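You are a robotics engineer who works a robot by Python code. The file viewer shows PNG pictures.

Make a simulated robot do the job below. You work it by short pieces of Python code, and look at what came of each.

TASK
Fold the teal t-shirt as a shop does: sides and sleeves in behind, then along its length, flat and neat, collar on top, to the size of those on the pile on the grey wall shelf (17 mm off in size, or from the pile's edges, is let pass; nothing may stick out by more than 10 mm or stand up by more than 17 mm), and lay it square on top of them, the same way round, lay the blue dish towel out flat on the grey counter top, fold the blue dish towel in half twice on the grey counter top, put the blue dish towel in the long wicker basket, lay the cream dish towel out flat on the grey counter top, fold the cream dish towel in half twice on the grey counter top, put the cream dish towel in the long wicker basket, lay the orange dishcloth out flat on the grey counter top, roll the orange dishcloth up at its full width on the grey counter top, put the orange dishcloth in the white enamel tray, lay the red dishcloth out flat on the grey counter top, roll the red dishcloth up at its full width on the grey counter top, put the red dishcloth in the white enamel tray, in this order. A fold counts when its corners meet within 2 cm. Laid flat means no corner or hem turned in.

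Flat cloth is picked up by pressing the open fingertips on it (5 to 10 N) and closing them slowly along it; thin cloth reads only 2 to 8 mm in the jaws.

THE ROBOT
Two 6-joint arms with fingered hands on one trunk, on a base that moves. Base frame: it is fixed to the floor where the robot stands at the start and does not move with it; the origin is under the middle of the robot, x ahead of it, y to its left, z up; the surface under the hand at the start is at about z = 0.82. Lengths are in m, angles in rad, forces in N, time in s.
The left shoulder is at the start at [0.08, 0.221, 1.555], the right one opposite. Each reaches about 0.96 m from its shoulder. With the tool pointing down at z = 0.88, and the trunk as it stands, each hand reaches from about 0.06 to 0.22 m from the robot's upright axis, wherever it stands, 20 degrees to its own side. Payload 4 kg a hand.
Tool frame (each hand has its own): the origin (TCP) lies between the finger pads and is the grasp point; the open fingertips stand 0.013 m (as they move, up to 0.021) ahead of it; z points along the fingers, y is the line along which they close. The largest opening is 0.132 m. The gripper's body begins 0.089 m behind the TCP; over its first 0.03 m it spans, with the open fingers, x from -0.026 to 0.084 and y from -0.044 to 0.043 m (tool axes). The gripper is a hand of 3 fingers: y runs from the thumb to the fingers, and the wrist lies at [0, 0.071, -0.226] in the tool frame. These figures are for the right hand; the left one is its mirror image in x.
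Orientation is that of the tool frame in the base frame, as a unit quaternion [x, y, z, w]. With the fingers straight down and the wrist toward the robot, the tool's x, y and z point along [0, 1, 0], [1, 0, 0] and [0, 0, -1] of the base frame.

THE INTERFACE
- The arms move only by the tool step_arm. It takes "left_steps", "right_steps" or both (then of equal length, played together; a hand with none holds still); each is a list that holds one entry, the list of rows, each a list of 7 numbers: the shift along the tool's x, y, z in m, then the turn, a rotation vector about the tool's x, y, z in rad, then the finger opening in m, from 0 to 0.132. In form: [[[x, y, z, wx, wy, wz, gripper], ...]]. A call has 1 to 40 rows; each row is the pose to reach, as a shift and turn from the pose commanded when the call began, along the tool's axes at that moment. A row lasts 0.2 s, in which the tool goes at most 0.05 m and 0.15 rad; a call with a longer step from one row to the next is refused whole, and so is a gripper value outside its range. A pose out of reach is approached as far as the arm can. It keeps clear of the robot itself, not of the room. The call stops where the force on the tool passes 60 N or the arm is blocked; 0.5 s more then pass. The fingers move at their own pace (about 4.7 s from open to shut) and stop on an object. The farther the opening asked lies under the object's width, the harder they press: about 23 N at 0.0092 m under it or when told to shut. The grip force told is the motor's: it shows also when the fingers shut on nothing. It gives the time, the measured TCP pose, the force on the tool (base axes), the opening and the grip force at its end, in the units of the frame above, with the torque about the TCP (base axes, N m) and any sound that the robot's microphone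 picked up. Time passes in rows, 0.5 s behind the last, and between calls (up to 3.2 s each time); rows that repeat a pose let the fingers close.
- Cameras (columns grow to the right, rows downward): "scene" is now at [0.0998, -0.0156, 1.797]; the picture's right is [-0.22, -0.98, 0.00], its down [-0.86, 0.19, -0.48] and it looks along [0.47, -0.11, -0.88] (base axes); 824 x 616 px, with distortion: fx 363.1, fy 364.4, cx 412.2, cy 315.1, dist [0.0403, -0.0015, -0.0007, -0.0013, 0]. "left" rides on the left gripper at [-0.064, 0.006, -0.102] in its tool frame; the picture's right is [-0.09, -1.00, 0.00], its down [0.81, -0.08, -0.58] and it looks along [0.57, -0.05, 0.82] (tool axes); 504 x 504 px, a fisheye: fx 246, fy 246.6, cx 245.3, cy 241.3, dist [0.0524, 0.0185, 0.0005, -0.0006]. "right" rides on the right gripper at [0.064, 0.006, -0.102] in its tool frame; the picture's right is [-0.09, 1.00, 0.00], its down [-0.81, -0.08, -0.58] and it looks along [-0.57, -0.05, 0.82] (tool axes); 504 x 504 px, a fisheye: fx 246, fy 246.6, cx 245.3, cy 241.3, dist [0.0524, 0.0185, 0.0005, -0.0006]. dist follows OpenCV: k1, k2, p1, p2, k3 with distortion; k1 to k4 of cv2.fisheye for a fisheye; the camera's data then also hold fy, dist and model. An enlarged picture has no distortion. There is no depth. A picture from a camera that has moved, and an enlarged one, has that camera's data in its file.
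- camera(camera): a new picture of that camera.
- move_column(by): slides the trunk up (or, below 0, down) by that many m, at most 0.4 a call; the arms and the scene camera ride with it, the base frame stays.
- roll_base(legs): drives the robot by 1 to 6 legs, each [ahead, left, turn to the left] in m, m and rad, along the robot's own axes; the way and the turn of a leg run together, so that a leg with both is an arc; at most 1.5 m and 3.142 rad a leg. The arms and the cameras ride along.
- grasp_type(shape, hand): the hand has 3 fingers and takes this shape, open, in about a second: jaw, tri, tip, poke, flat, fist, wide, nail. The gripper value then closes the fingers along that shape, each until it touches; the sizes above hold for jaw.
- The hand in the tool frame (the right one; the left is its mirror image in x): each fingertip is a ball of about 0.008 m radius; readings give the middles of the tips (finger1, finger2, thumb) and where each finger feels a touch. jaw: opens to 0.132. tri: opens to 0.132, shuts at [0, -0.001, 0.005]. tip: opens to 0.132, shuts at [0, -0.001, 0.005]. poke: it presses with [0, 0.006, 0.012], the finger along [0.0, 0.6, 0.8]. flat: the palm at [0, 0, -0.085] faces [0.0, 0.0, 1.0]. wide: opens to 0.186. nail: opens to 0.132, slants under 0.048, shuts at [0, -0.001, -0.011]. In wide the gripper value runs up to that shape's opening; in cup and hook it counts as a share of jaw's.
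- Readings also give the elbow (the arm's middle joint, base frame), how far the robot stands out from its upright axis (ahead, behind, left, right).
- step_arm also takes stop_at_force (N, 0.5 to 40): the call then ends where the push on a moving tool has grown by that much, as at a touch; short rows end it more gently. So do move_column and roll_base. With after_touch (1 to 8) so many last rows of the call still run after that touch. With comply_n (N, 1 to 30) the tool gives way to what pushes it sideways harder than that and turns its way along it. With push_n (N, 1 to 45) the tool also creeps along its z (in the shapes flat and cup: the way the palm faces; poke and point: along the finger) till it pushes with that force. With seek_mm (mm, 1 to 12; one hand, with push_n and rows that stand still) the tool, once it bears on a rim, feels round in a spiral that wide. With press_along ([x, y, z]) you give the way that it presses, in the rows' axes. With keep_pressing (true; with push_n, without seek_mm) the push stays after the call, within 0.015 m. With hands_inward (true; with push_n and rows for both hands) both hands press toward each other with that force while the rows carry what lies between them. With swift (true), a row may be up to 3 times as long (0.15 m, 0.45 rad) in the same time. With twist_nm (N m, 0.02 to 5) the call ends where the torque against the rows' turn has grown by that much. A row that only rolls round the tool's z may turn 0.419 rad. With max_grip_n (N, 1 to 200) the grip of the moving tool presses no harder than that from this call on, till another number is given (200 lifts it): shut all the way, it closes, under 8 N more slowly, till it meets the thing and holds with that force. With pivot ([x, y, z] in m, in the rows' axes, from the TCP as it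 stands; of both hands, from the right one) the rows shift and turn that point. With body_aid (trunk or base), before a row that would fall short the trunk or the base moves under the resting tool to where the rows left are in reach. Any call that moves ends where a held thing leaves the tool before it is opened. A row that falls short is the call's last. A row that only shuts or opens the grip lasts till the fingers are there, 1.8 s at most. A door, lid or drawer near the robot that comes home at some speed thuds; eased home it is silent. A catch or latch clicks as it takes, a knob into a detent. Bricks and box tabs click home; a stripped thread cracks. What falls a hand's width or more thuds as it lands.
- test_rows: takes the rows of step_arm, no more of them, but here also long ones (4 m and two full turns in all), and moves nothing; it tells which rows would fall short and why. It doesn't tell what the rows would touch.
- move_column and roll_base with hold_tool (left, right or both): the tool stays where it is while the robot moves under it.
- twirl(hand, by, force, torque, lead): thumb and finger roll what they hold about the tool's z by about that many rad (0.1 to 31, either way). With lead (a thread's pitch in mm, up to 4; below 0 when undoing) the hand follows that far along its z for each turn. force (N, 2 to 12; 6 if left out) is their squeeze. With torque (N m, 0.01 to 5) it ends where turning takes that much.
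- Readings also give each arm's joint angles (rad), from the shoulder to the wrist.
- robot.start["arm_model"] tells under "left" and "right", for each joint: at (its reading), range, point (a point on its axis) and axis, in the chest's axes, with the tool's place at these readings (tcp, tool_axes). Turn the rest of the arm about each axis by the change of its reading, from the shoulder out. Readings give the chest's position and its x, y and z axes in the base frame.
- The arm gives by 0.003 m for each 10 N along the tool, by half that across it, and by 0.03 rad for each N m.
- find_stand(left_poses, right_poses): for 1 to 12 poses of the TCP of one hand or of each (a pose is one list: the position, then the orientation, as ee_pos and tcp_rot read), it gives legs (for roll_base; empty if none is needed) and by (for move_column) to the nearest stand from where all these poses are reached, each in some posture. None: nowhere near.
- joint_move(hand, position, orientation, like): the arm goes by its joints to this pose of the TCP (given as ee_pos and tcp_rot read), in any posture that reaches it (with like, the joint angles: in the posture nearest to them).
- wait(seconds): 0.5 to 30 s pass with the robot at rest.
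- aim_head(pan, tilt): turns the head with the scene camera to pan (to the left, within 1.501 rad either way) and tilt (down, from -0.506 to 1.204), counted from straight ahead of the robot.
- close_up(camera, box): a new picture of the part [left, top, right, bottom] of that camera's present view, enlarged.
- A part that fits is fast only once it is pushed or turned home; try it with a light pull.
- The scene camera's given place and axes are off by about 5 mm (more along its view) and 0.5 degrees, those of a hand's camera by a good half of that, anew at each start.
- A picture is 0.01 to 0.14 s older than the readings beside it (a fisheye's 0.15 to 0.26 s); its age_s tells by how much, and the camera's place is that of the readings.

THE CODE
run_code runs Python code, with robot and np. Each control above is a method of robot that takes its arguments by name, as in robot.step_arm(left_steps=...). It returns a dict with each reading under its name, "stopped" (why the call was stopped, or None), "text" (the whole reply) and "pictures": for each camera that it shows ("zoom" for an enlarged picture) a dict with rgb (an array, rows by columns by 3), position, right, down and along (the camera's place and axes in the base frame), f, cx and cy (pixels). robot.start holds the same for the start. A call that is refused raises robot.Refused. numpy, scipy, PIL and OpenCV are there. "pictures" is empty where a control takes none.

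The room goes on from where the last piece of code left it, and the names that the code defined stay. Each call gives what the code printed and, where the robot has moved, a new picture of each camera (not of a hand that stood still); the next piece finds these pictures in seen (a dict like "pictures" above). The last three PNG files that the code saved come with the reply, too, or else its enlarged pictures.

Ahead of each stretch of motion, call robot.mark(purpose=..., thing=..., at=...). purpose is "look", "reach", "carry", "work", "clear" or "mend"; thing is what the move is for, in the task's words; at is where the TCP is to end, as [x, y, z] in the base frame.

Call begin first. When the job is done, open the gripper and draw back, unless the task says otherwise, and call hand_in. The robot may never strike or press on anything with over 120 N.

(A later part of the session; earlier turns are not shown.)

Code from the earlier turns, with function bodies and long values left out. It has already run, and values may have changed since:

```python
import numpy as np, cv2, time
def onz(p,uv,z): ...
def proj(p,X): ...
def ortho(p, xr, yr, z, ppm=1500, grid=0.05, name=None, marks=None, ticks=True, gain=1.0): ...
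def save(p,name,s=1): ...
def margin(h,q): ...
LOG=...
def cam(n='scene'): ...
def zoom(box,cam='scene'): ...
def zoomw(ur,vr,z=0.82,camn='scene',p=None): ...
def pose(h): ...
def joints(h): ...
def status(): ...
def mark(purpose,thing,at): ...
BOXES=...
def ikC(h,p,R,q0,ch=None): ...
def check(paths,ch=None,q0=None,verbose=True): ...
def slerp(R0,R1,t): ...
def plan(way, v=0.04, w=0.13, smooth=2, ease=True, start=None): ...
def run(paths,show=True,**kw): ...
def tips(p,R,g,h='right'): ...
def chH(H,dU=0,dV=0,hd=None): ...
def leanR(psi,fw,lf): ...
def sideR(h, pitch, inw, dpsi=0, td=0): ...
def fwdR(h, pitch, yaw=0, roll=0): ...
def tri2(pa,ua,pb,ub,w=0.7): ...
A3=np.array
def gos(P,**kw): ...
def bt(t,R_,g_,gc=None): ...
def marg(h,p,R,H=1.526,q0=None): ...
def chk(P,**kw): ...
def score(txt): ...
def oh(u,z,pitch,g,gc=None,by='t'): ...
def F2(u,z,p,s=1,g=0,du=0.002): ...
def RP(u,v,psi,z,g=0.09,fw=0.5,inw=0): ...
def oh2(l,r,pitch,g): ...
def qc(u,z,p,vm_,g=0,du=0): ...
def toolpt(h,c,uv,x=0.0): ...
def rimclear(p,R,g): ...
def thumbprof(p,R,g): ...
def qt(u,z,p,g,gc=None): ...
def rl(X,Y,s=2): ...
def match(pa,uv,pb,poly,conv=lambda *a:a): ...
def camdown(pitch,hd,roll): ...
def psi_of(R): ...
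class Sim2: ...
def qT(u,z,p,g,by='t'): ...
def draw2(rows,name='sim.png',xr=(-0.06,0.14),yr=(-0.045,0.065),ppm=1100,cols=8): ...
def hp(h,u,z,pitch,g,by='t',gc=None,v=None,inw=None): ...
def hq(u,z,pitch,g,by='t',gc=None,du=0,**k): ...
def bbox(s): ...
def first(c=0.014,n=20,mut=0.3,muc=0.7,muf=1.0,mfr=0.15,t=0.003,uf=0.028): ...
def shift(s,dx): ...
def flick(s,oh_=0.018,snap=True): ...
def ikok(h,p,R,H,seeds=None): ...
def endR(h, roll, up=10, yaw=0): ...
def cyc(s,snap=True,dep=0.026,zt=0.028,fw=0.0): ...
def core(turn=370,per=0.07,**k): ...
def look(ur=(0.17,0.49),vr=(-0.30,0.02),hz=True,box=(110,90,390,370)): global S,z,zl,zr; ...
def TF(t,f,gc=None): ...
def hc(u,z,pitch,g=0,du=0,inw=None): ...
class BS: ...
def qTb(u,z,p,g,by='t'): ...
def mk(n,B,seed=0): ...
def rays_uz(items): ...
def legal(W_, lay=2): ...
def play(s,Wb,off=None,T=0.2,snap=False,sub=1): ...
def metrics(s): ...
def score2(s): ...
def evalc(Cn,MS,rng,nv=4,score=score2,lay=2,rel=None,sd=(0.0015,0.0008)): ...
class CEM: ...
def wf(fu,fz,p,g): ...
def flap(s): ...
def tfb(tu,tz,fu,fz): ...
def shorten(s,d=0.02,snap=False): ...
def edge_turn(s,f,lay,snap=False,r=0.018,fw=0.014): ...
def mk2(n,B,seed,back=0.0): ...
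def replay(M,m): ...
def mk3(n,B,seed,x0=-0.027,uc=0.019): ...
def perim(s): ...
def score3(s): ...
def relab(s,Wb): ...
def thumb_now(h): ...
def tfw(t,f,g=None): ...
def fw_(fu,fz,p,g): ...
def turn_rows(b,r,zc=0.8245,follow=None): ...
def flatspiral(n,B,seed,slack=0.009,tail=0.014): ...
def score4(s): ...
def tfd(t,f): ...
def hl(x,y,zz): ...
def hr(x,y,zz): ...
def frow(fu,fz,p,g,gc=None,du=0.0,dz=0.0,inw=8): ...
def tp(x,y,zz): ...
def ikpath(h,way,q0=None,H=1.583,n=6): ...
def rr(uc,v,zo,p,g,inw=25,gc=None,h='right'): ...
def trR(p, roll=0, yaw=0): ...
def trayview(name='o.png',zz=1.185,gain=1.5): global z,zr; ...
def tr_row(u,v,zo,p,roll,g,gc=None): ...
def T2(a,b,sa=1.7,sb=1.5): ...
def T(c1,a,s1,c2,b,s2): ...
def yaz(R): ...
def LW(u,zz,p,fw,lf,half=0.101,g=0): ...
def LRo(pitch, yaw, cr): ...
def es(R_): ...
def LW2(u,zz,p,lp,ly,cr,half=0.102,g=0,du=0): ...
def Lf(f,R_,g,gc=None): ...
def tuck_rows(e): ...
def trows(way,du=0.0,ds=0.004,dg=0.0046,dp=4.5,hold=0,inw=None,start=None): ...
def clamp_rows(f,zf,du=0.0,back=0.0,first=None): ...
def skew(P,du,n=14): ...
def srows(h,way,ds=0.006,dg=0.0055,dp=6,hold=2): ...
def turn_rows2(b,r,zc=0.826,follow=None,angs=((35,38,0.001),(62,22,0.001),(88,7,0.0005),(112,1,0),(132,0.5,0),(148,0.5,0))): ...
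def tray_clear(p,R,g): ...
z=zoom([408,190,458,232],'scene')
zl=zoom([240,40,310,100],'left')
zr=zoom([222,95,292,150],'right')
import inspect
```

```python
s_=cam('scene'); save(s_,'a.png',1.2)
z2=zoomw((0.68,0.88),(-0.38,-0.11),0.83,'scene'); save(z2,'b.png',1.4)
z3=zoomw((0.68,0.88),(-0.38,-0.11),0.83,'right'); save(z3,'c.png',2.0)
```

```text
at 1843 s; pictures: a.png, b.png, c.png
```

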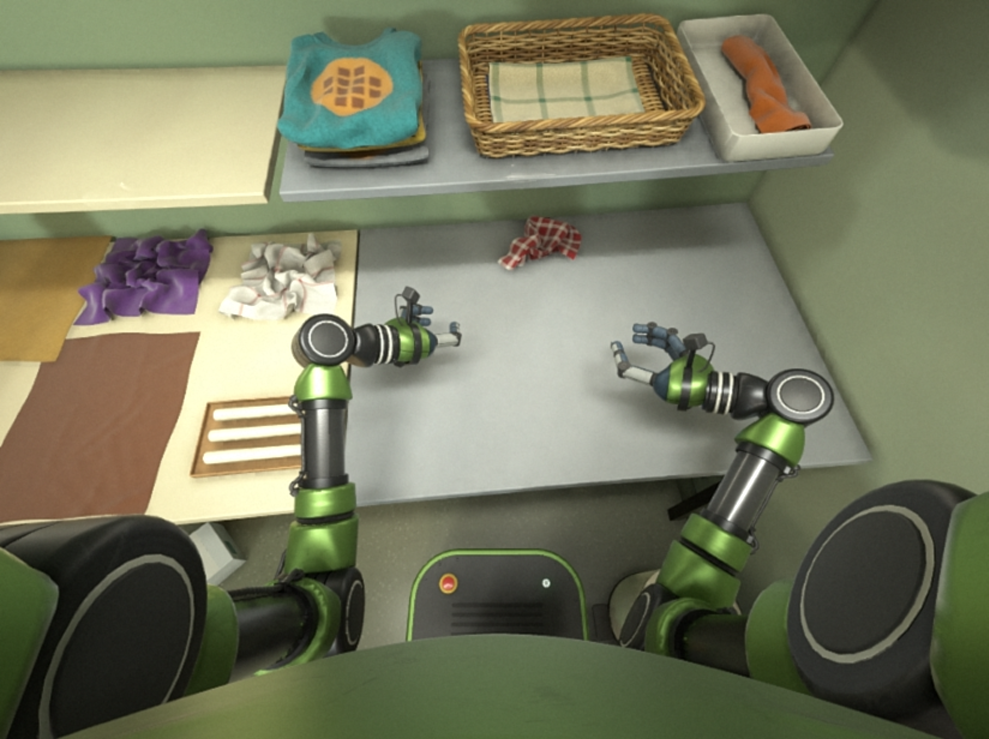

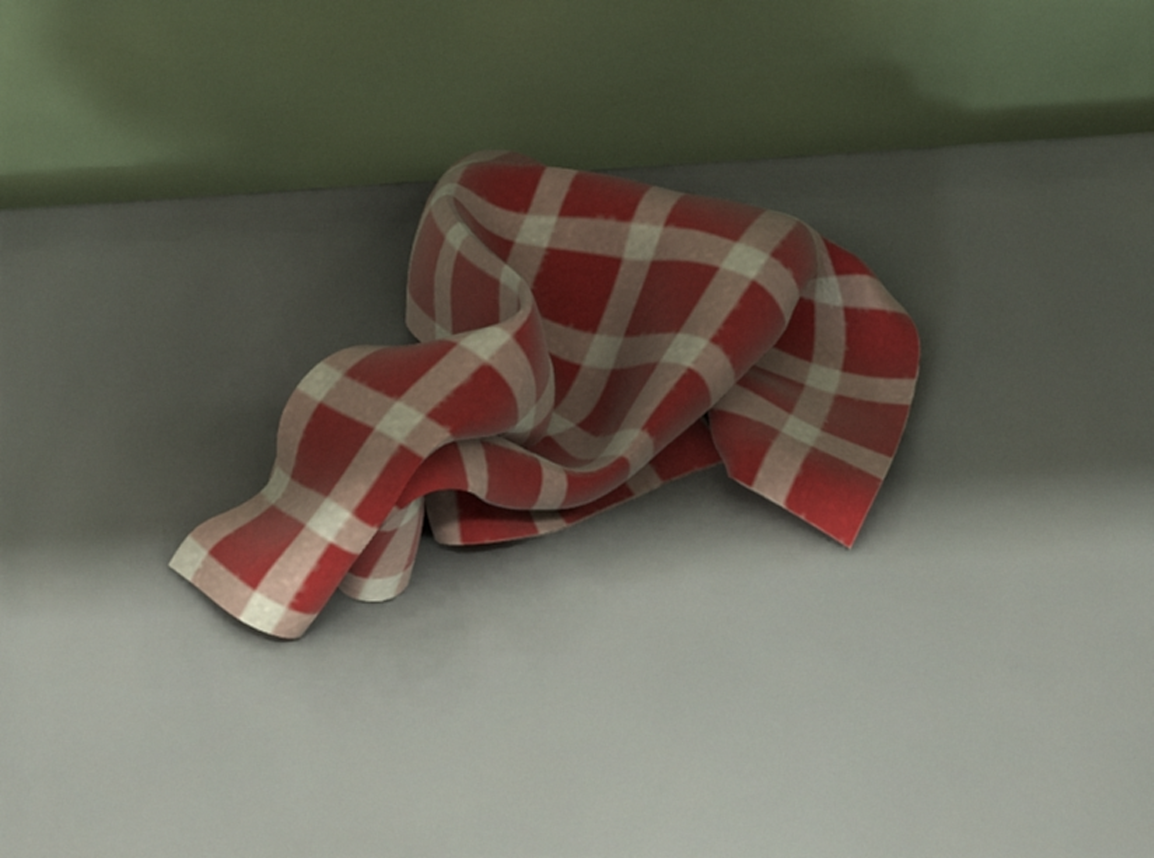

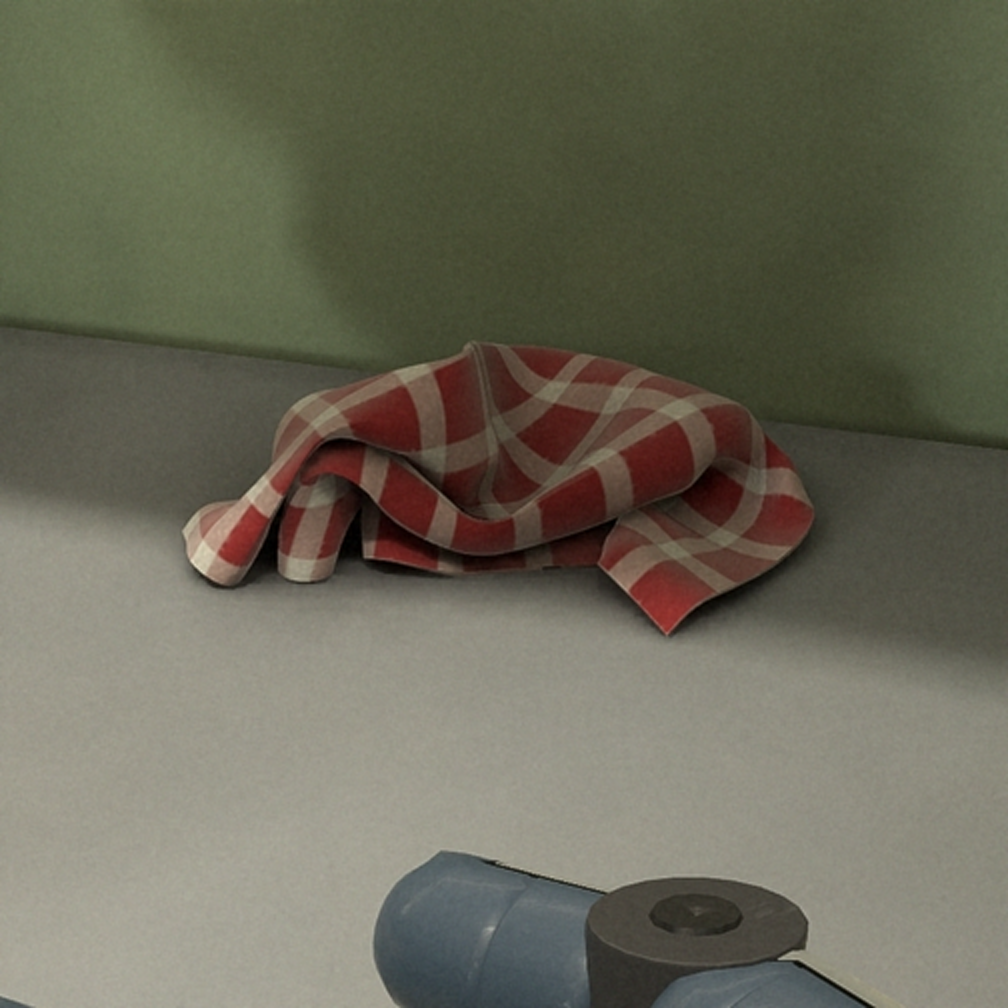

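```python
pts={}
for n,(ul,us) in dict(c=((195,622),(184,540)),w1a=((259,639),(227,571)),w1i=((287,557),(250,512)),w1b=((226,538),(218,487)),w2a=((400,683),(310,636)),w2b=((470,701),(368,661)),w2i=((428,601),(340,586)),w2j=((502,624),(395,613)),w4a=((513,414),(426,463)),w4b=((587,431),(478,500)),w3a=((386,421),(367,430))).items():
    r=tri2(zl,(ul[0]/1.8,ul[1]/1.8),z,(us[0]/1.3,us[1]/1.3)); pts[n]=A3(r[0]); print(n,np.round(r[0],4),round(r[1],4))
T(zl,(428,601),1.8,zr,(197,568),1.8); T(zl,(502,624),1.8,zr,(231,597),1.8); T(zl,(513,414),1.8,zr,(291,461),1.8)
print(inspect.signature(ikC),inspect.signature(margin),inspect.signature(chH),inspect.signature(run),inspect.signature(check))
print(BOXES)
```

```text
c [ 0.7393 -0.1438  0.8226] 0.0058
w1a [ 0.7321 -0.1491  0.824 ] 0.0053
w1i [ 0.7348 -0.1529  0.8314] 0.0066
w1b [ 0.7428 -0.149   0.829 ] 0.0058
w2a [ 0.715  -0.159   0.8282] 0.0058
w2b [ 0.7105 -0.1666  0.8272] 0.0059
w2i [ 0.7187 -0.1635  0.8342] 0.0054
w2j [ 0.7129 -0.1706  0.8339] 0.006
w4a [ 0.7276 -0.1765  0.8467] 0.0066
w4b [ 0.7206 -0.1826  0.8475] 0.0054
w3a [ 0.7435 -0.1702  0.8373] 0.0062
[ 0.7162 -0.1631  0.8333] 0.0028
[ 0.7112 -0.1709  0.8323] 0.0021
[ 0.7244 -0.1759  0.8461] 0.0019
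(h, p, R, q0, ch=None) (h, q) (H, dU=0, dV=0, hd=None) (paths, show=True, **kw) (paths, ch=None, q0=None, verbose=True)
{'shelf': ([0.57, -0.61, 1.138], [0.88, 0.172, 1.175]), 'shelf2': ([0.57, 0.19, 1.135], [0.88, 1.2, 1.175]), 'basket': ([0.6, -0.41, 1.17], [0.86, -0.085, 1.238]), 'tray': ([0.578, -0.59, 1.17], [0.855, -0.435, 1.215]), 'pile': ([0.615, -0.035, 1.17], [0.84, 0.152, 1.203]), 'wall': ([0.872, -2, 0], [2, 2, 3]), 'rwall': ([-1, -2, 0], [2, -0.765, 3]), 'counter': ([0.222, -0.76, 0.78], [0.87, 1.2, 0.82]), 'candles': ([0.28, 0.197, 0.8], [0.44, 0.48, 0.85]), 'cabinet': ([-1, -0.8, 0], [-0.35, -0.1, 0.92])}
at 1843 s; pictures: none, as the robot has not moved
```

```python
zs=zoomw((0.72,0.83),(-0.385,-0.275),0.83,'scene'); save(zs,'a.png',1.3)
zr2=zoomw((0.72,0.83),(-0.385,-0.275),0.83,'right'); save(zr2,'b.png',1.8)
zl2=zoomw((0.72,0.83),(-0.385,-0.275),0.83,'left'); save(zl2,'c.png',1.8)
```

```text
at 1843 s; pictures: a.png, b.png, c.png
```

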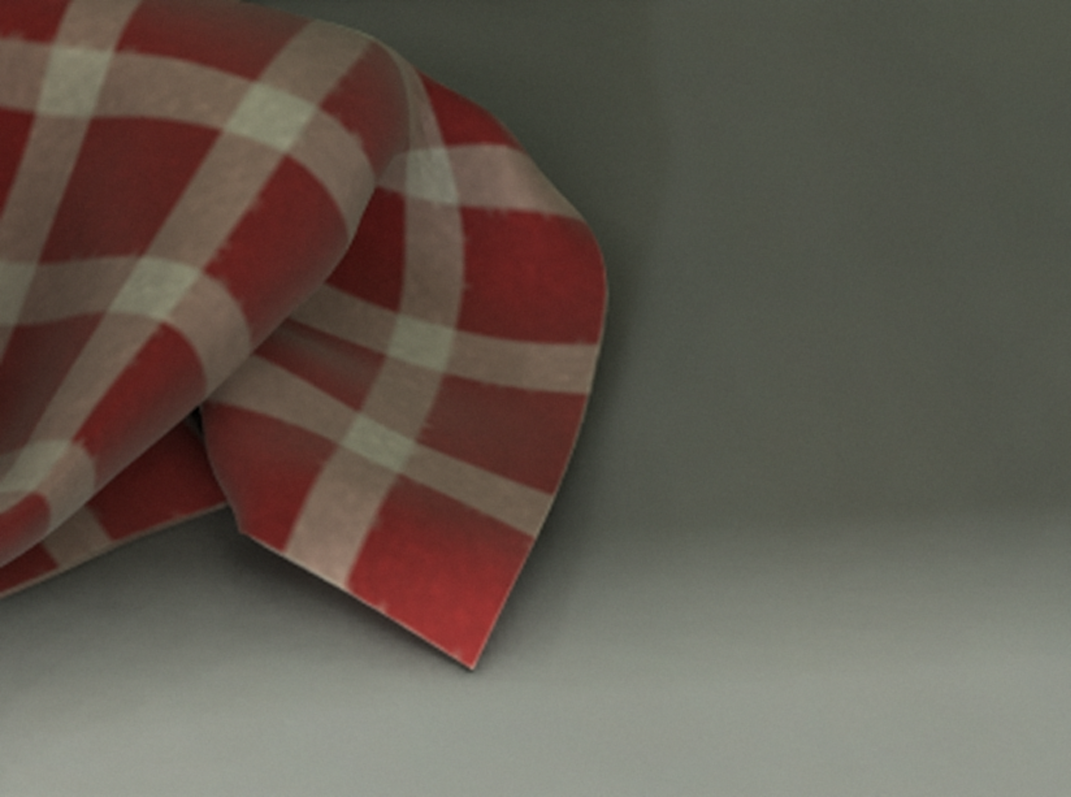

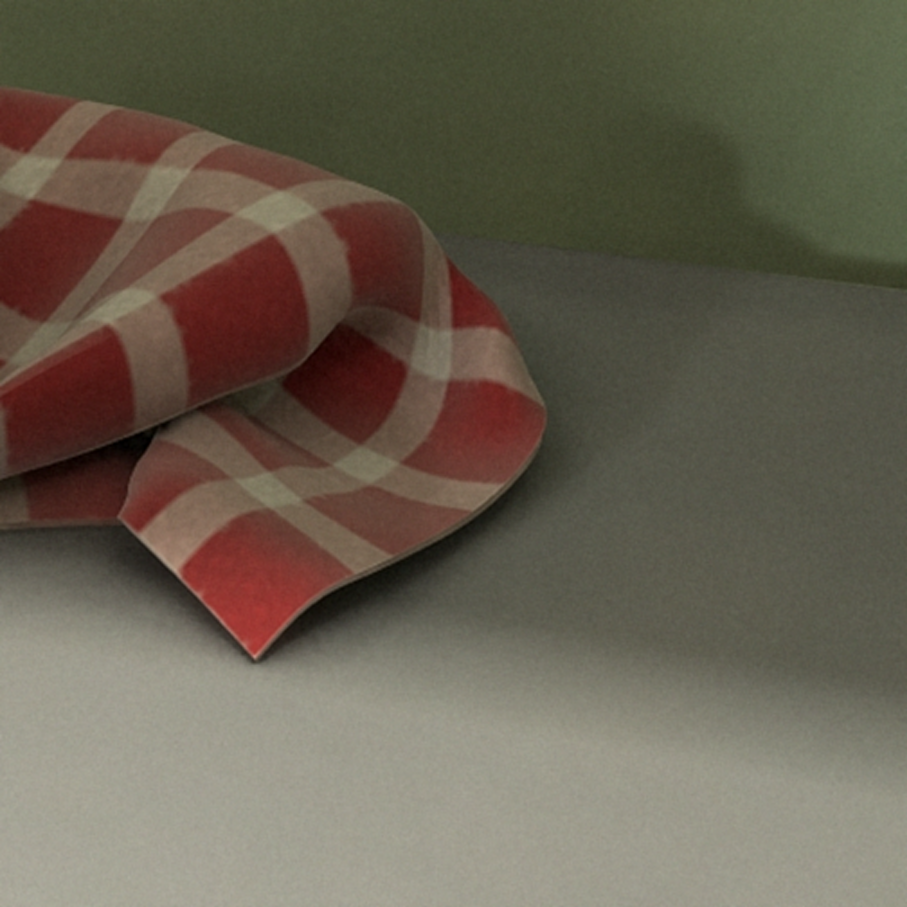

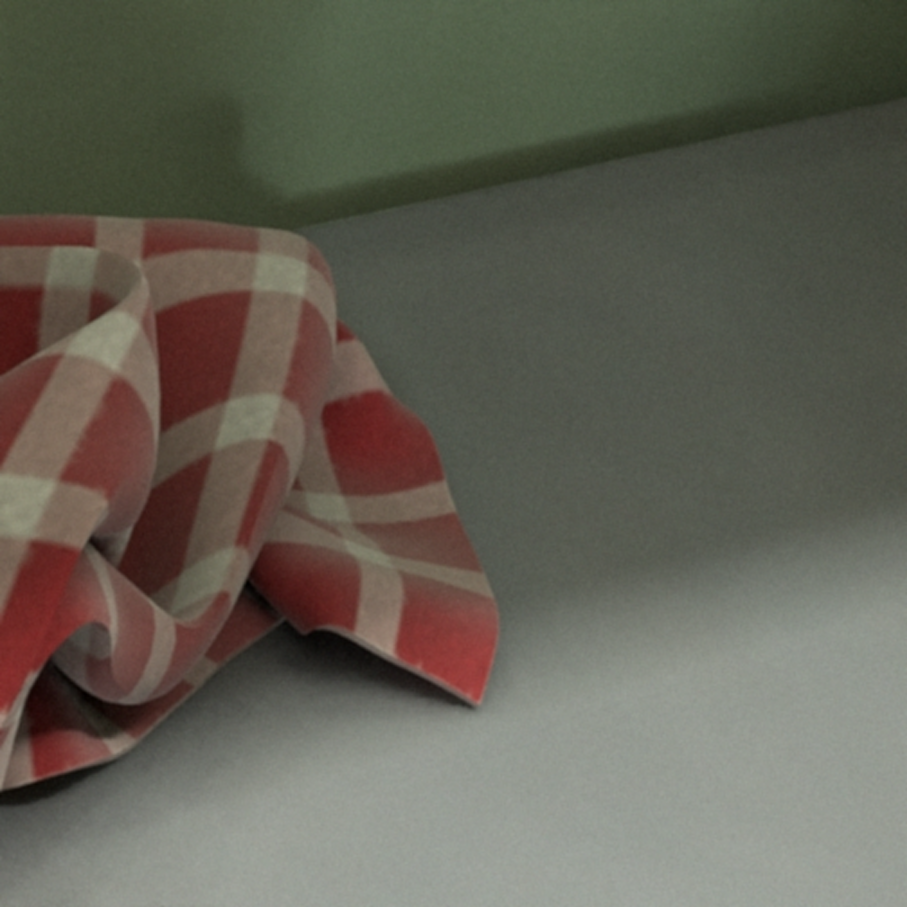

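```python
D=dict(c=((472,668),(256,658),(476,705)),
 l1=((348,588),(180,571),(396,652)), l2=((285,552),(143,531),(356,634)), l3=((241,531),(120,517),None),
 r1=((532,540),(356,573),(493,598)), r2=((555,497),(393,557),(484,573)), r3=((587,395),(473,511),(456,512)),
 w=((400,472),(283,506),(392,570)))
rc={}
for n,(us,ur,ul) in D.items():
    r=tri2(zr2,(ur[0]/1.8,ur[1]/1.8),zs,(us[0]/1.3,us[1]/1.3)); rc[n]=A3(r[0])
    s=''
    if ul: r2=tri2(zr2,(ur[0]/1.8,ur[1]/1.8),zl2,(ul[0]/1.8,ul[1]/1.8)); s=f'{np.round(r2[0],4)} {r2[1]:.4f}'
    print(n,np.round(r[0],4),round(r[1],4),s)
# reach of the right hand there
q0=joints('right')
for pitch in (38,42,46,52):
  for yaw in (0,15,30):
    for roll in (-20,0,20):
        R=fwdR('right',pitch,yaw,roll); r=ikC('right',A3([0.765,-0.32,0.837]),R,q0)
        print(pitch,yaw,roll,[np.round(x,3) for x in r], np.round([t[2] for t in tips([0.765,-0.32,0.837],R,0.02)],3))
```

```text
c [ 0.7336 -0.3134  0.8174] 0.0077 [ 0.7243 -0.3134  0.822 ] 0.0020
l1 [ 0.744  -0.2977  0.823 ] 0.0075 [ 0.7349 -0.2981  0.8273] 0.0023
l2 [ 0.7492 -0.29    0.8253] 0.0071 [ 0.7395 -0.2906  0.8297] 0.0015
l3 [ 0.7544 -0.285   0.8239] 0.0073 
r1 [ 0.7504 -0.3235  0.8231] 0.0072 [ 0.7396 -0.3234  0.8286] 0.0022
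r2 [ 0.7582 -0.3277  0.8221] 0.0079 [ 0.7471 -0.3274  0.8275] 0.0024
r3 [ 0.7787 -0.3361  0.8194] 0.0078 [ 0.7661 -0.3356  0.8254] 0.0024
w [ 0.7641 -0.3083  0.8237] 0.0062 [ 0.753  -0.3088  0.829 ] 0.0013
38 0 -20 [array([ 0.065,  0.672,  0.   ,  0.775,  1.051, -0.931,  1.081]), np.float64(0.0)] [0.836 0.822 0.838]
38 0 0 [array([ 0.067,  0.755,  0.   ,  0.669,  0.916, -1.105,  0.866]), np.float64(0.0)] [0.84  0.826 0.834]
38 0 20 [array([ 0.056,  0.849,  0.   ,  0.536,  0.75 , -1.224,  0.645]), np.float64(0.0)] [0.844 0.83  0.83 ]
38 15 -20 [array([ 0.121,  0.873,  0.   ,  0.397,  1.163, -1.132,  0.736]), np.float64(0.0)] [0.836 0.822 0.838]
38 15 0 [array([ 0.112,  1.075,  0.   ,  0.036,  1.016, -1.164,  0.403]), np.float64(0.007)] [0.84  0.826 0.834]
38 15 20 [array([ 0.094,  0.912,  0.   ,  0.435,  0.74 , -1.392,  0.401]), np.float64(0.016)] [0.844 0.83  0.83 ]
38 30 -20 [array([ 0.155,  0.849,  0.   ,  0.496,  1.081, -1.406,  0.685]), np.float64(0.03)] [0.836 0.822 0.838]
38 30 0 [array([ 0.14 ,  0.878,  0.   ,  0.493,  0.884, -1.531,  0.461]), np.float64(0.038)] [0.84  0.826 0.834]
38 30 20 [array([ 0.117,  0.899,  0.   ,  0.498,  0.676, -1.608,  0.222]), np.float64(0.042)] [0.844 0.83  0.83 ]
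42 0 -20 [array([ 0.068,  0.634,  0.   ,  0.809,  1.113, -0.9  ,  0.997]), np.float64(0.0)] [0.837 0.822 0.838]
42 0 0 [array([ 0.07 ,  0.704,  0.   ,  0.732,  0.952, -1.075,  0.812]), np.float64(0.0)] [0.841 0.825 0.834]
42 0 20 [array([ 0.059,  0.777,  0.   ,  0.647,  0.769, -1.205,  0.619]), np.float64(0.0)] [0.845 0.83  0.83 ]
42 15 -20 [array([ 0.129,  0.819,  0.   ,  0.467,  1.215, -1.131,  0.682]), np.float64(0.0)] [0.837 0.822 0.838]
42 15 0 [array([ 0.121,  0.972,  0.   ,  0.212,  1.047, -1.193,  0.398]), np.float64(0.002)] [0.841 0.825 0.834]
42 15 20 [array([ 0.102,  1.089,  0.   ,  0.035,  0.836, -1.196,  0.169]), np.float64(0.007)] [0.845 0.83  0.83 ]
42 30 -20 [array([ 0.167,  0.844,  0.   ,  0.469,  1.141, -1.393,  0.6  ]), np.float64(0.029)] [0.837 0.822 0.838]
42 30 0 [array([ 0.153,  0.872,  0.   ,  0.471,  0.934, -1.503,  0.385]), np.float64(0.036)] [0.841 0.825 0.834]
42 30 20 [array([ 0.13 ,  0.893,  0.   ,  0.478,  0.721, -1.566,  0.157]), np.float64(0.038)] [0.845 0.83  0.83 ]
46 0 -20 [array([ 0.071,  0.602,  0.   ,  0.828,  1.186, -0.87 ,  0.898]), np.float64(0.0)] [0.837 0.821 0.839]
46 0 0 [array([ 0.073,  0.662,  0.   ,  0.775,  0.996, -1.04 ,  0.744]), np.float64(0.0)] [0.842 0.825 0.834]
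46 0 20 [array([ 0.062,  0.721,  0.   ,  0.721,  0.794, -1.172,  0.577]), np.float64(0.0)] [0.846 0.83  0.83 ]
46 15 -20 [array([ 0.136,  0.783,  0.   ,  0.497,  1.276, -1.125,  0.606]), np.float64(0.0)] [0.837 0.821 0.839]
46 15 0 [array([ 0.13 ,  0.887,  0.   ,  0.348,  1.081, -1.208,  0.379]), np.float64(0.0)] [0.842 0.825 0.834]
46 15 20 [array([ 0.111,  0.982,  0.   ,  0.212,  0.867, -1.228,  0.163]), np.float64(0.001)] [0.846 0.83  0.83 ]
46 30 -20 [array([ 0.178,  0.831,  0.   ,  0.458,  1.201, -1.388,  0.522]), np.float64(0.029)] [0.837 0.821 0.839]
46 30 0 [array([ 0.165,  0.86 ,  0.   ,  0.458,  0.986, -1.482,  0.311]), np.float64(0.034)] [0.842 0.825 0.834]
46 30 20 [array([ 0.143,  0.886,  0.   ,  0.458,  0.767, -1.527,  0.088]), np.float64(0.034)] [0.846 0.83  0.83 ]
52 0 -20 [array([ 0.075,  0.567,  0.   ,  0.831,  1.318, -0.834,  0.724]), np.float64(0.0)] [0.838 0.82  0.84 ]
52 0 0 [array([ 0.078,  0.612,  0.   ,  0.81 ,  1.078, -0.986,  0.62 ]), np.float64(0.0)] [0.843 0.824 0.835]
52 0 20 [array([ 0.066,  0.654,  0.   ,  0.792,  0.845, -1.109,  0.493]), np.float64(0.0)] [0.848 0.83  0.829]
52 15 -20 [array([ 0.147,  0.754,  0.   ,  0.491,  1.383, -1.119,  0.462]), np.float64(0.0)] [0.838 0.82  0.84 ]
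52 15 0 [array([ 0.141,  0.816,  0.   ,  0.434,  1.155, -1.197,  0.29 ]), np.float64(0.0)] [0.843 0.824 0.835]
52 15 20 [array([ 0.124,  0.846,  0.   ,  0.434,  0.915, -1.247,  0.139]), np.float64(0.0)] [0.848 0.83  0.829]
52 30 -20 [array([ 0.193,  0.802,  0.   ,  0.458,  1.289, -1.39 ,  0.411]), np.float64(0.03)] [0.838 0.82  0.84 ]
52 30 0 [array([ 0.181,  0.833,  0.   ,  0.458,  1.064, -1.461,  0.206]), np.float64(0.032)] [0.843 0.824 0.835]
52 30 20 [array([ 0.161,  0.86 ,  0.   ,  0.458,  0.841, -1.483, -0.009]), np.float64(0.03)] [0.848 0.83  0.829]
at 1843 s; pictures: none, as the robot has not moved
```

```python
from scipy.optimize import brentq
rcor=A3([0.726,-0.3135,0.8215])
def level(h,pitch,yaw,g,mid,dz=0):
    # pose with thumb and lower finger level (thumb higher by dz), their middle at mid
    def f(r):
        t=tips([0,0,0],fwdR(h,pitch,yaw,r),g); return t[2][2]-min(t[0][2],t[1][2])-dz
    r=brentq(f,-10,60); R=fwdR(h,pitch,yaw,r); t=tips([0,0,0],R,g); lf=t[0] if t[0][2]<t[1][2] else t[1]
    m=(lf+t[2])/2; m[2]=min(lf[2],t[2][2])
    return (A3(mid)-m,R,g),r
bis=A3([np.cos(np.radians(13)),np.sin(np.radians(13)),0])
mid=rcor+0.027*bis; mid[2]=0.8285
for g in (0.029,0.02,0.01,0.0):
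    (p,R,g),r=level('right',46,12,g,mid,0 if g>0.015 else 0.002); print(g,round(r,1),p.round(4),[t.round(4) for t in tips(p,R,g)])
(p,R,g),r=level('right',46,12,0.029,mid)
pre=(p+A3([-0.022,-0.005,0.028]),R,g)
P=plan({'right':[(A3([0.58,-0.335,0.915]),slerp(pose('right')[1],R,0.55),0.029),pre]},v=0.04)
print(chk(P))
mark('reach','red dishcloth',p)
gos(P)
zr3=zoomw((0.71,0.80),(-0.36,-0.26),0.83,'right'); save(zr3,'a.png',1.8)
zs3=zoomw((0.68,0.80),(-0.38,-0.25),0.84,'scene'); save(zs3,'b.png',1.3)
```

```text
0.029 15.8 [ 0.7529 -0.3061  0.8359] [array([ 0.7723, -0.3208,  0.8451]), array([ 0.7579, -0.3305,  0.8285]), array([ 0.7467, -0.2843,  0.8285])]
0.02 19.4 [ 0.7528 -0.3058  0.8358] [array([ 0.7708, -0.3152,  0.8448]), array([ 0.757 , -0.3263,  0.8285]), array([ 0.7476, -0.2886,  0.8285])]
0.01 20.4 [ 0.7527 -0.3057  0.8368] [array([ 0.7686, -0.3105,  0.8447]), array([ 0.7551, -0.3219,  0.8285]), array([ 0.7495, -0.2929,  0.8305])]
0.0 30.2 [ 0.7523 -0.3048  0.8365] [array([ 0.7658, -0.3028,  0.8434]), array([ 0.7542, -0.3176,  0.8285]), array([ 0.7504, -0.2972,  0.8305])]
 chk right n 11 err 0.0000 [] jmargin 0.10 dq 0.17 clear 0.040 tknuckle/counter@10 q [ 0.1   0.63  0.95  0.84 -1.42  0.55]
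 arms apart 0.210 tknuckle/tknuckle@3

 chk right n 11 err 0.0000 [] jmargin 0.10 dq 0.17 clear 0.040 tknuckle/counter@10 q [ 0.1   0.63  0.95  0.84 -1.42  0.55]
 arms apart 0.210 tknuckle/tknuckle@3
left [ 0.5209 -0.0134  0.9198] psi 60 z [ 0.68 -0.39 -0.62] F [-0.9 -1.9  0. ] w 0.0368 g 0.0 q [ 0.07 -0.08  2.01  1.03 -1.53  0.91]
right [ 0.7298 -0.3101  0.8641] psi -67 z [ 0.7   0.15 -0.69] F [-0.4  1.8 -0.1] w 0.0275 g 0.1 q [ 0.1   0.61  1.    0.84 -1.44  0.56]
chest [-0.0387 -0.0682  1.3486] hd -5.1 t 1845.8 stopped None
at 1846 s; pictures: scene, right, a.png, b.png
```

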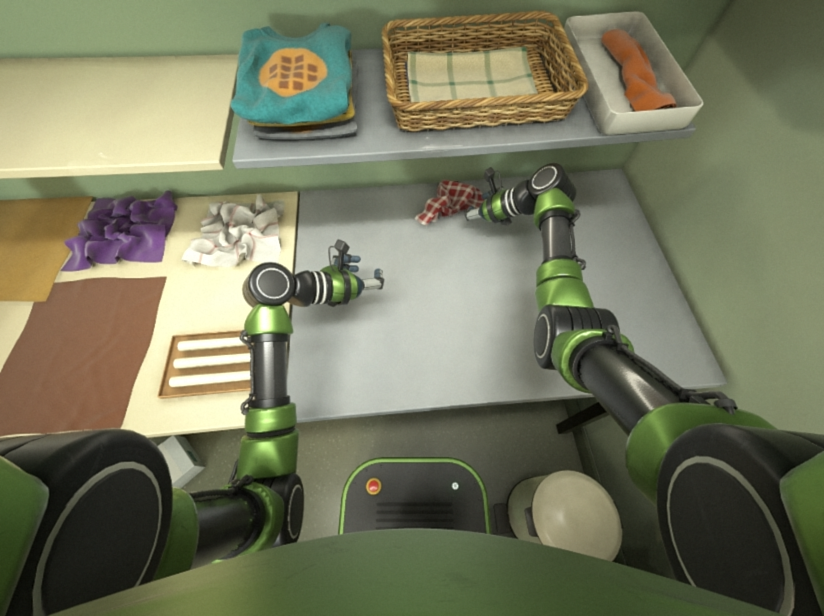

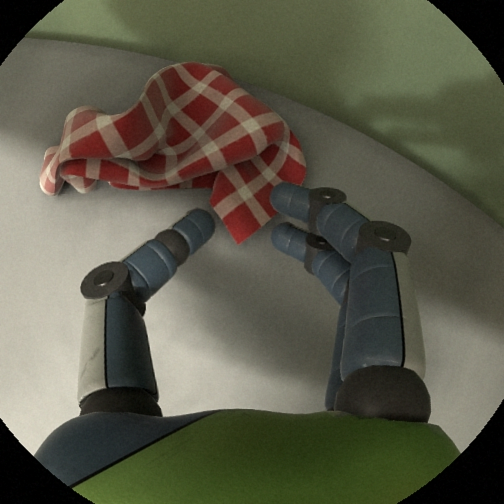

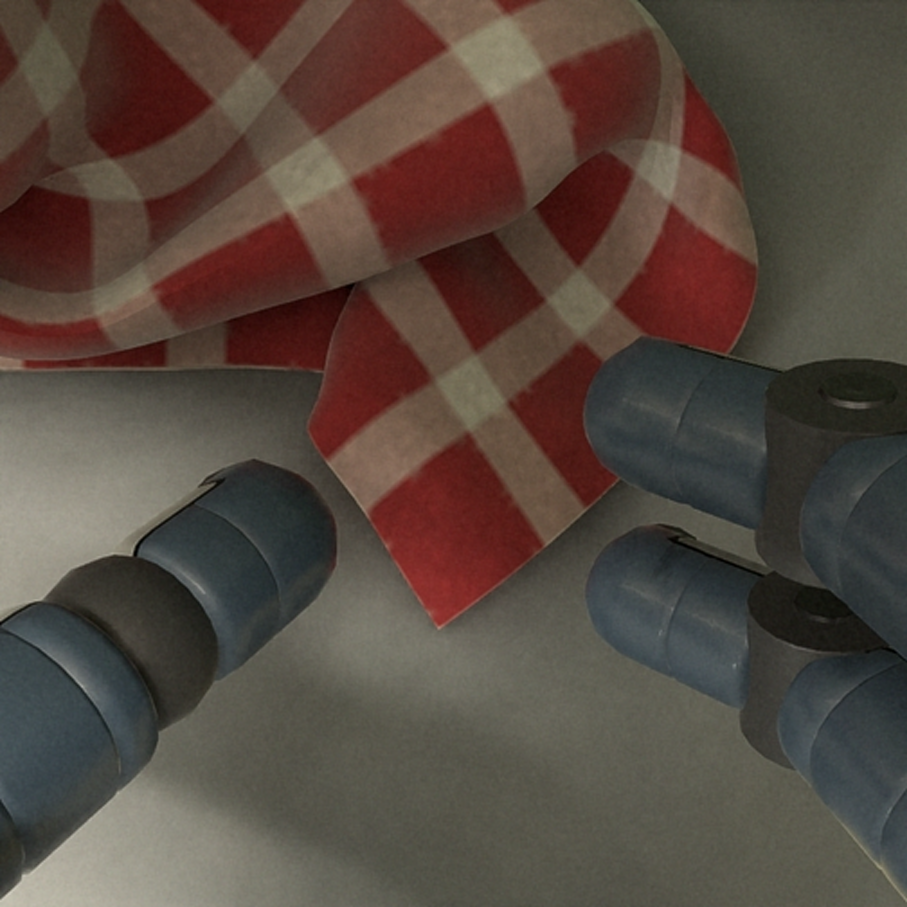

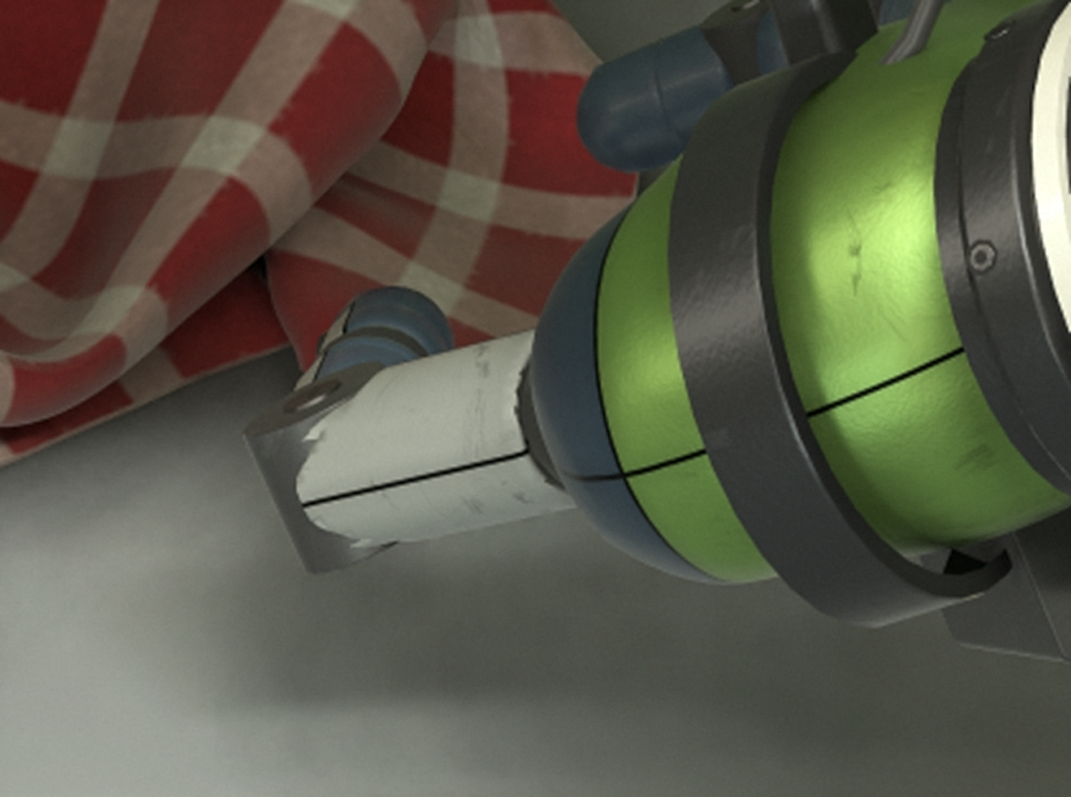

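```python
for n,(a,b) in dict(c=((440,627),(256,658)),l1=((366,515),(180,571)),l2=((328,459),(143,531)),l3=((309,429),(120,517)),r1=((544,545),(356,573)),r2=((585,509),(393,557)),w=((474,433),(283,506))).items():
    print(n,end=' '); rc[n]=T(zr3,a,1.8,zr2,b,1.8)
def pinch_rows(mid,pitch,yaw,gs=(0.029,0.0245,0.02,0.0155,0.011,0.0065,0.002,0.0),dzs=(0,0,0,0.0005,0.0015,0.002,0.003,0.0035)):
    out=[]
    for g,dz in zip(gs,dzs):
        w,r=level('right',pitch,yaw,g,mid,dz); out.append(w); print(g,round(r,1),end='; ')
    return out
rows=pinch_rows(mid,46,12)
print(chk({'right':rows}))
```

```text
c [ 0.7294 -0.3123  0.8179] 0.0003
l1 [ 0.7401 -0.2964  0.8233] 0.0007
l2 [ 0.7452 -0.2886  0.8257] 0.0009
l3 [ 0.7485 -0.2843  0.8254] 0.0005
r1 [ 0.7451 -0.3223  0.8243] 0.0005
r2 [ 0.7531 -0.3264  0.823 ] 0.0003
w [ 0.7569 -0.3071  0.8261] 0.0014
0.029 15.8; 0.0245 17.4; 0.02 19.4; 0.0155 20.7; 0.011 21.1; 0.0065 23.1; 0.002 24.1; 0.0 24.4;  chk right n 8 err 0.0001 [] jmargin 0.62 dq 0.33 clear 0.009 tknuckle/counter@5 q [ 0.08  0.76  0.67  0.77 -1.34  0.35]
 arms apart 0.275 tknuckle/fore@7
at 1846 s; pictures: none, as the robot has not moved
```

```python
mid=A3([0.7538,-0.3083,0.8285])
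(p,R,g),r=level('right',46,12,0.0245,mid)
P=plan({'right':[(p+A3([-0.003,-0.0007,0.012]),R,0.0245),(p+A3([0,0,-0.003]),R,0.0245)]},v=0.012)
print(chk(P))
gos(P,stop_at_force=4)
p_,R_=pose('right')[:2]
print([t.round(4) for t in tips(p_,R_,0.0245)])
print(LOG[-1]['text'][-1500:] if isinstance(LOG[-1],dict) else '')
zr3=zoomw((0.71,0.80),(-0.36,-0.26),0.83,'right'); save(zr3,'a.png',1.8)
```

```text
chk right n 6 err 0.0000 [] jmargin 0.58 dq 0.09 clear 0.008 tknuckle/counter@5 q [ 0.09  0.76  0.62  0.86 -1.29  0.39]
 arms apart 0.269 tknuckle/palm@0

 chk right n 6 err 0.0000 [] jmargin 0.58 dq 0.09 clear 0.008 tknuckle/counter@5 q [ 0.09  0.76  0.62  0.86 -1.29  0.39]
 arms apart 0.269 tknuckle/palm@0
STOPPED: stopped in row 6 (right hand): the force on the tool changed by as much as was asked; the commanded pose now lies on the row's line, as far along as the tool got
left [ 0.5216 -0.0134  0.9194] psi 60 z [ 0.68 -0.39 -0.62] F [-0.4 -1.9 -0.1] w 0.0368 g 0.2 q [ 0.07 -0.08  2.01  1.03 -1.53  0.91]
right [ 0.7546 -0.3074  0.8384] psi -66 z [ 0.7   0.15 -0.69] F [0.7 1.8 1.2] w 0.0251 g 0.1 q [ 0.09  0.74  0.7   0.85 -1.32  0.42]
chest [-0.0382 -0.0682  1.3485] hd -5.1 t 1848.3 stopped stopped in row 6 (right hand): the force on the tool changed by as much as was asked; the commanded pose now lies on the row's line, as far along as the tool got
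[array([ 0.7733, -0.3195,  0.8475]), array([ 0.7593, -0.3298,  0.831 ]), array([ 0.7488, -0.2878,  0.8311])]
time: 1848.3
left_ee_pos: [0.5027, 0.1397, 0.9194]
left_tcp_rot: [0.098, 0.893, -0.051, 0.435]
left_ft_force: [0.2, -1.9, -0.1]
left_wrist_torque: [0.23, 0.01, 0.26]
left_gripper_width: 0.0368
left_grasp_force: 0.2
left_shape: jaw
left_fingertips: [[-0.012, 0.0267, 0.0049], [0.0126, 0.0273, 0.0054], [0.0007, -0.0285, 0.0045]]
left_joint angles: [0.066, -0.075, 0.0, 2.014, 1.028, -1.529, 0.909]
left_elbow: [0.021, 0.158, 0.972]
right_ee_pos: [0.8115, -0.0733, 0.8384]
right_tcp_rot: [0.845, 0.363, 0.39, -0.042]
right_ft_force: [0.1, 1.9, 1.2]
right_wrist_torque: [-0.24, -0.02, -0.16]
right_gripper_width: 0.0251
right_grasp_force: 0.1
right_shape: jaw
right_fingertips: [[0.0115, 0.0214, 0.0049], [-0.0118, 0.0199, 0.0044], [-0.0004, -0.0219, 0.0036]]
right_joint angles: [0.091, 0.735, 0.0, 0.7, 0.852, -1.325, 0.422]
right_elbow: [0.381, -0.244, 1.096]
right joints allow a turn about the tool's z of: [4.538, -6.283]
trunk travel left (down, up): [-0.601, 0.239]
robot x, y, heading: [-0.0207, -0.0797, 0.206]
stands out: [0.85, 0.29, 0.3, 0.34]
chest position: [-0.0166, -0.0764, 1.3485]
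chest axes: [[0.9786, 0.2058, -0.003], [-0.2058, 0.9786, 0.0001], [0.003, 0.0005, 1.0]]
head pan, tilt: [0.0, 1.098]
stops so far: 2
stopped in row 6 (right hand): the force on the tool changed by as much as was asked; the commanded pose now lies on the row's line, as far along as the tool got
at 1848 s; pictures: scene, right, a.png
```

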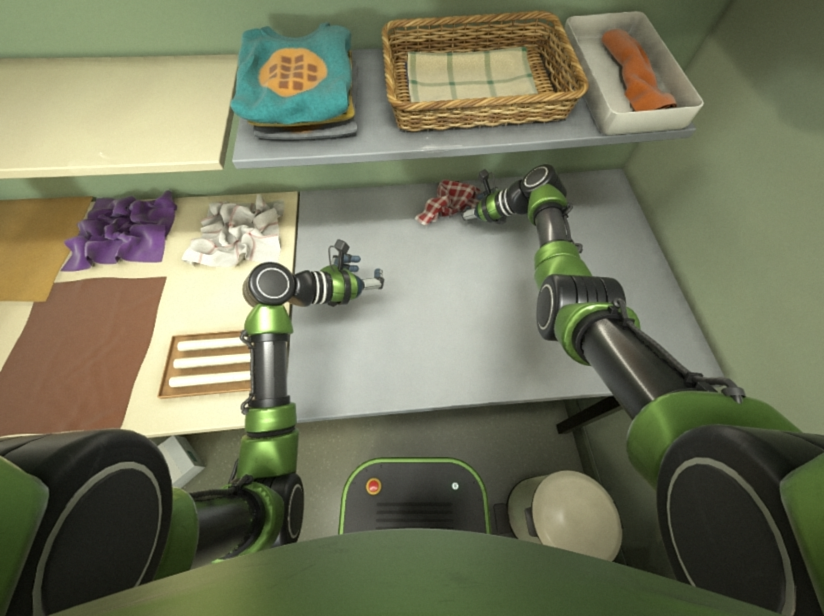

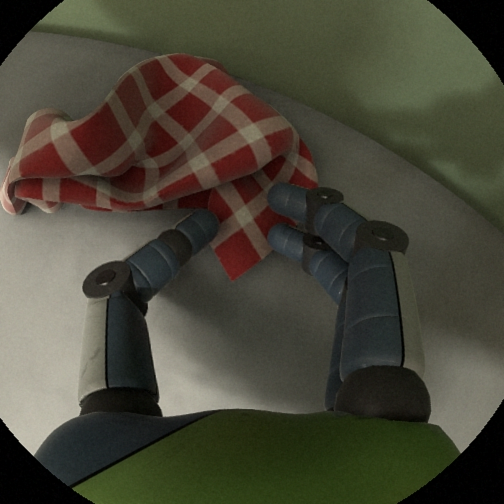

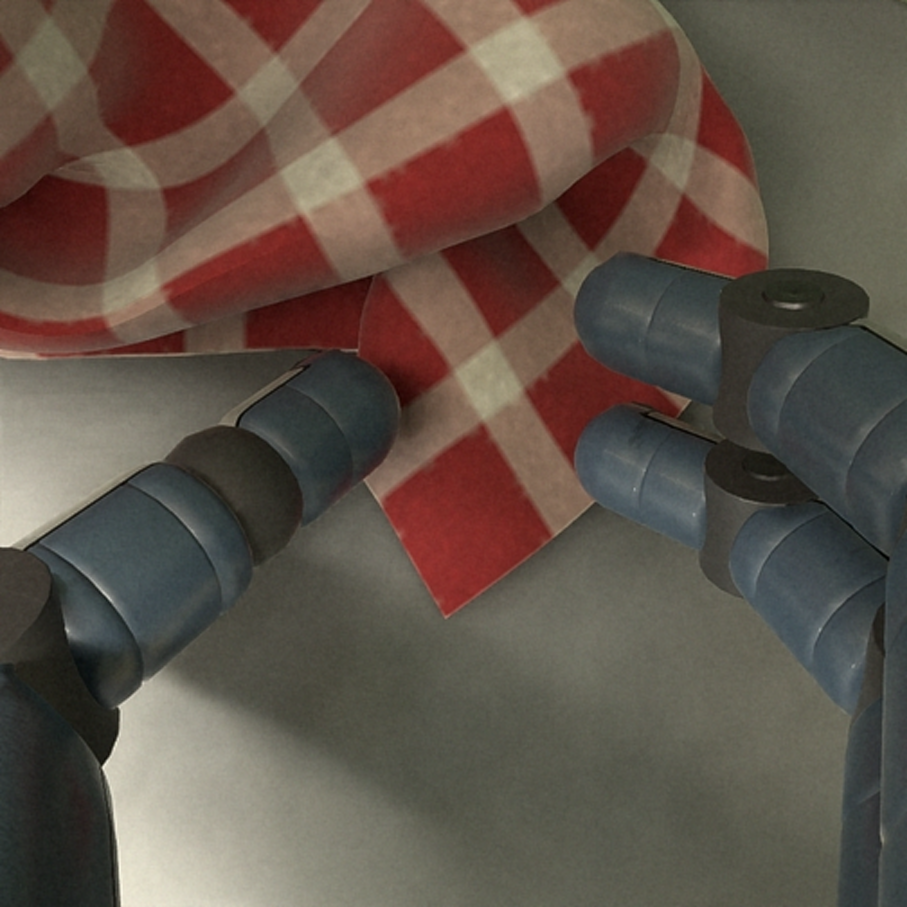

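```python
mid=A3([0.7535,-0.3086,0.8288])
gs=(0.0245,0.0245,0.0205,0.0165,0.0125,0.0085,0.0045,0.0,0.0,0.0); dzs=(0,0,0,0,0.0005,0.001,0.002,0.003,0.003,0.003)
rows=pinch_rows(mid,46,12,gs,dzs)
print(chk({'right':rows}))
mark('reach','red dishcloth',rows[-1][0])
gos({'right':rows},max_grip_n=9)
zr3=zoomw((0.71,0.80),(-0.36,-0.26),0.83,'right'); save(zr3,'a.png',1.8)
zl3=zoomw((0.71,0.80),(-0.36,-0.26),0.83,'left'); save(zl3,'b.png',1.8)
```

```text
0.0245 17.4; 0.0245 17.4; 0.0205 19.2; 0.0165 21.3; 0.0125 22.6; 0.0085 24.3; 0.0045 24.9; 0.0 26.4; 0.0 26.4; 0.0 26.4;  chk right n 10 err 0.0001 [] jmargin 0.62 dq 0.05 clear 0.008 tknuckle/counter@5 q [ 0.08  0.77  0.66  0.75 -1.34  0.33]
 arms apart 0.276 tknuckle/fore@7

 chk right n 10 err 0.0001 [] jmargin 0.62 dq 0.05 clear 0.008 tknuckle/counter@5 q [ 0.08  0.77  0.66  0.75 -1.34  0.33]
 arms apart 0.276 tknuckle/fore@7
left [ 0.521  -0.0133  0.9197] psi 60 z [ 0.68 -0.39 -0.62] F [-0.6 -1.6 -0.3] w 0.0368 g 0.2 q [ 0.07 -0.08  2.01  1.03 -1.53  0.91]
right [ 0.7537 -0.3065  0.8369] psi -59 z [ 0.7   0.15 -0.7 ] F [ 0.1  1.2 -0.4] w 0.0088 g 5.9 q [ 0.08  0.75  0.69  0.74 -1.36  0.35]
chest [-0.0385 -0.0681  1.3486] hd -5.1 t 1850.9 stopped None
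at 1852 s; pictures: scene, right, a.png, b.png
```

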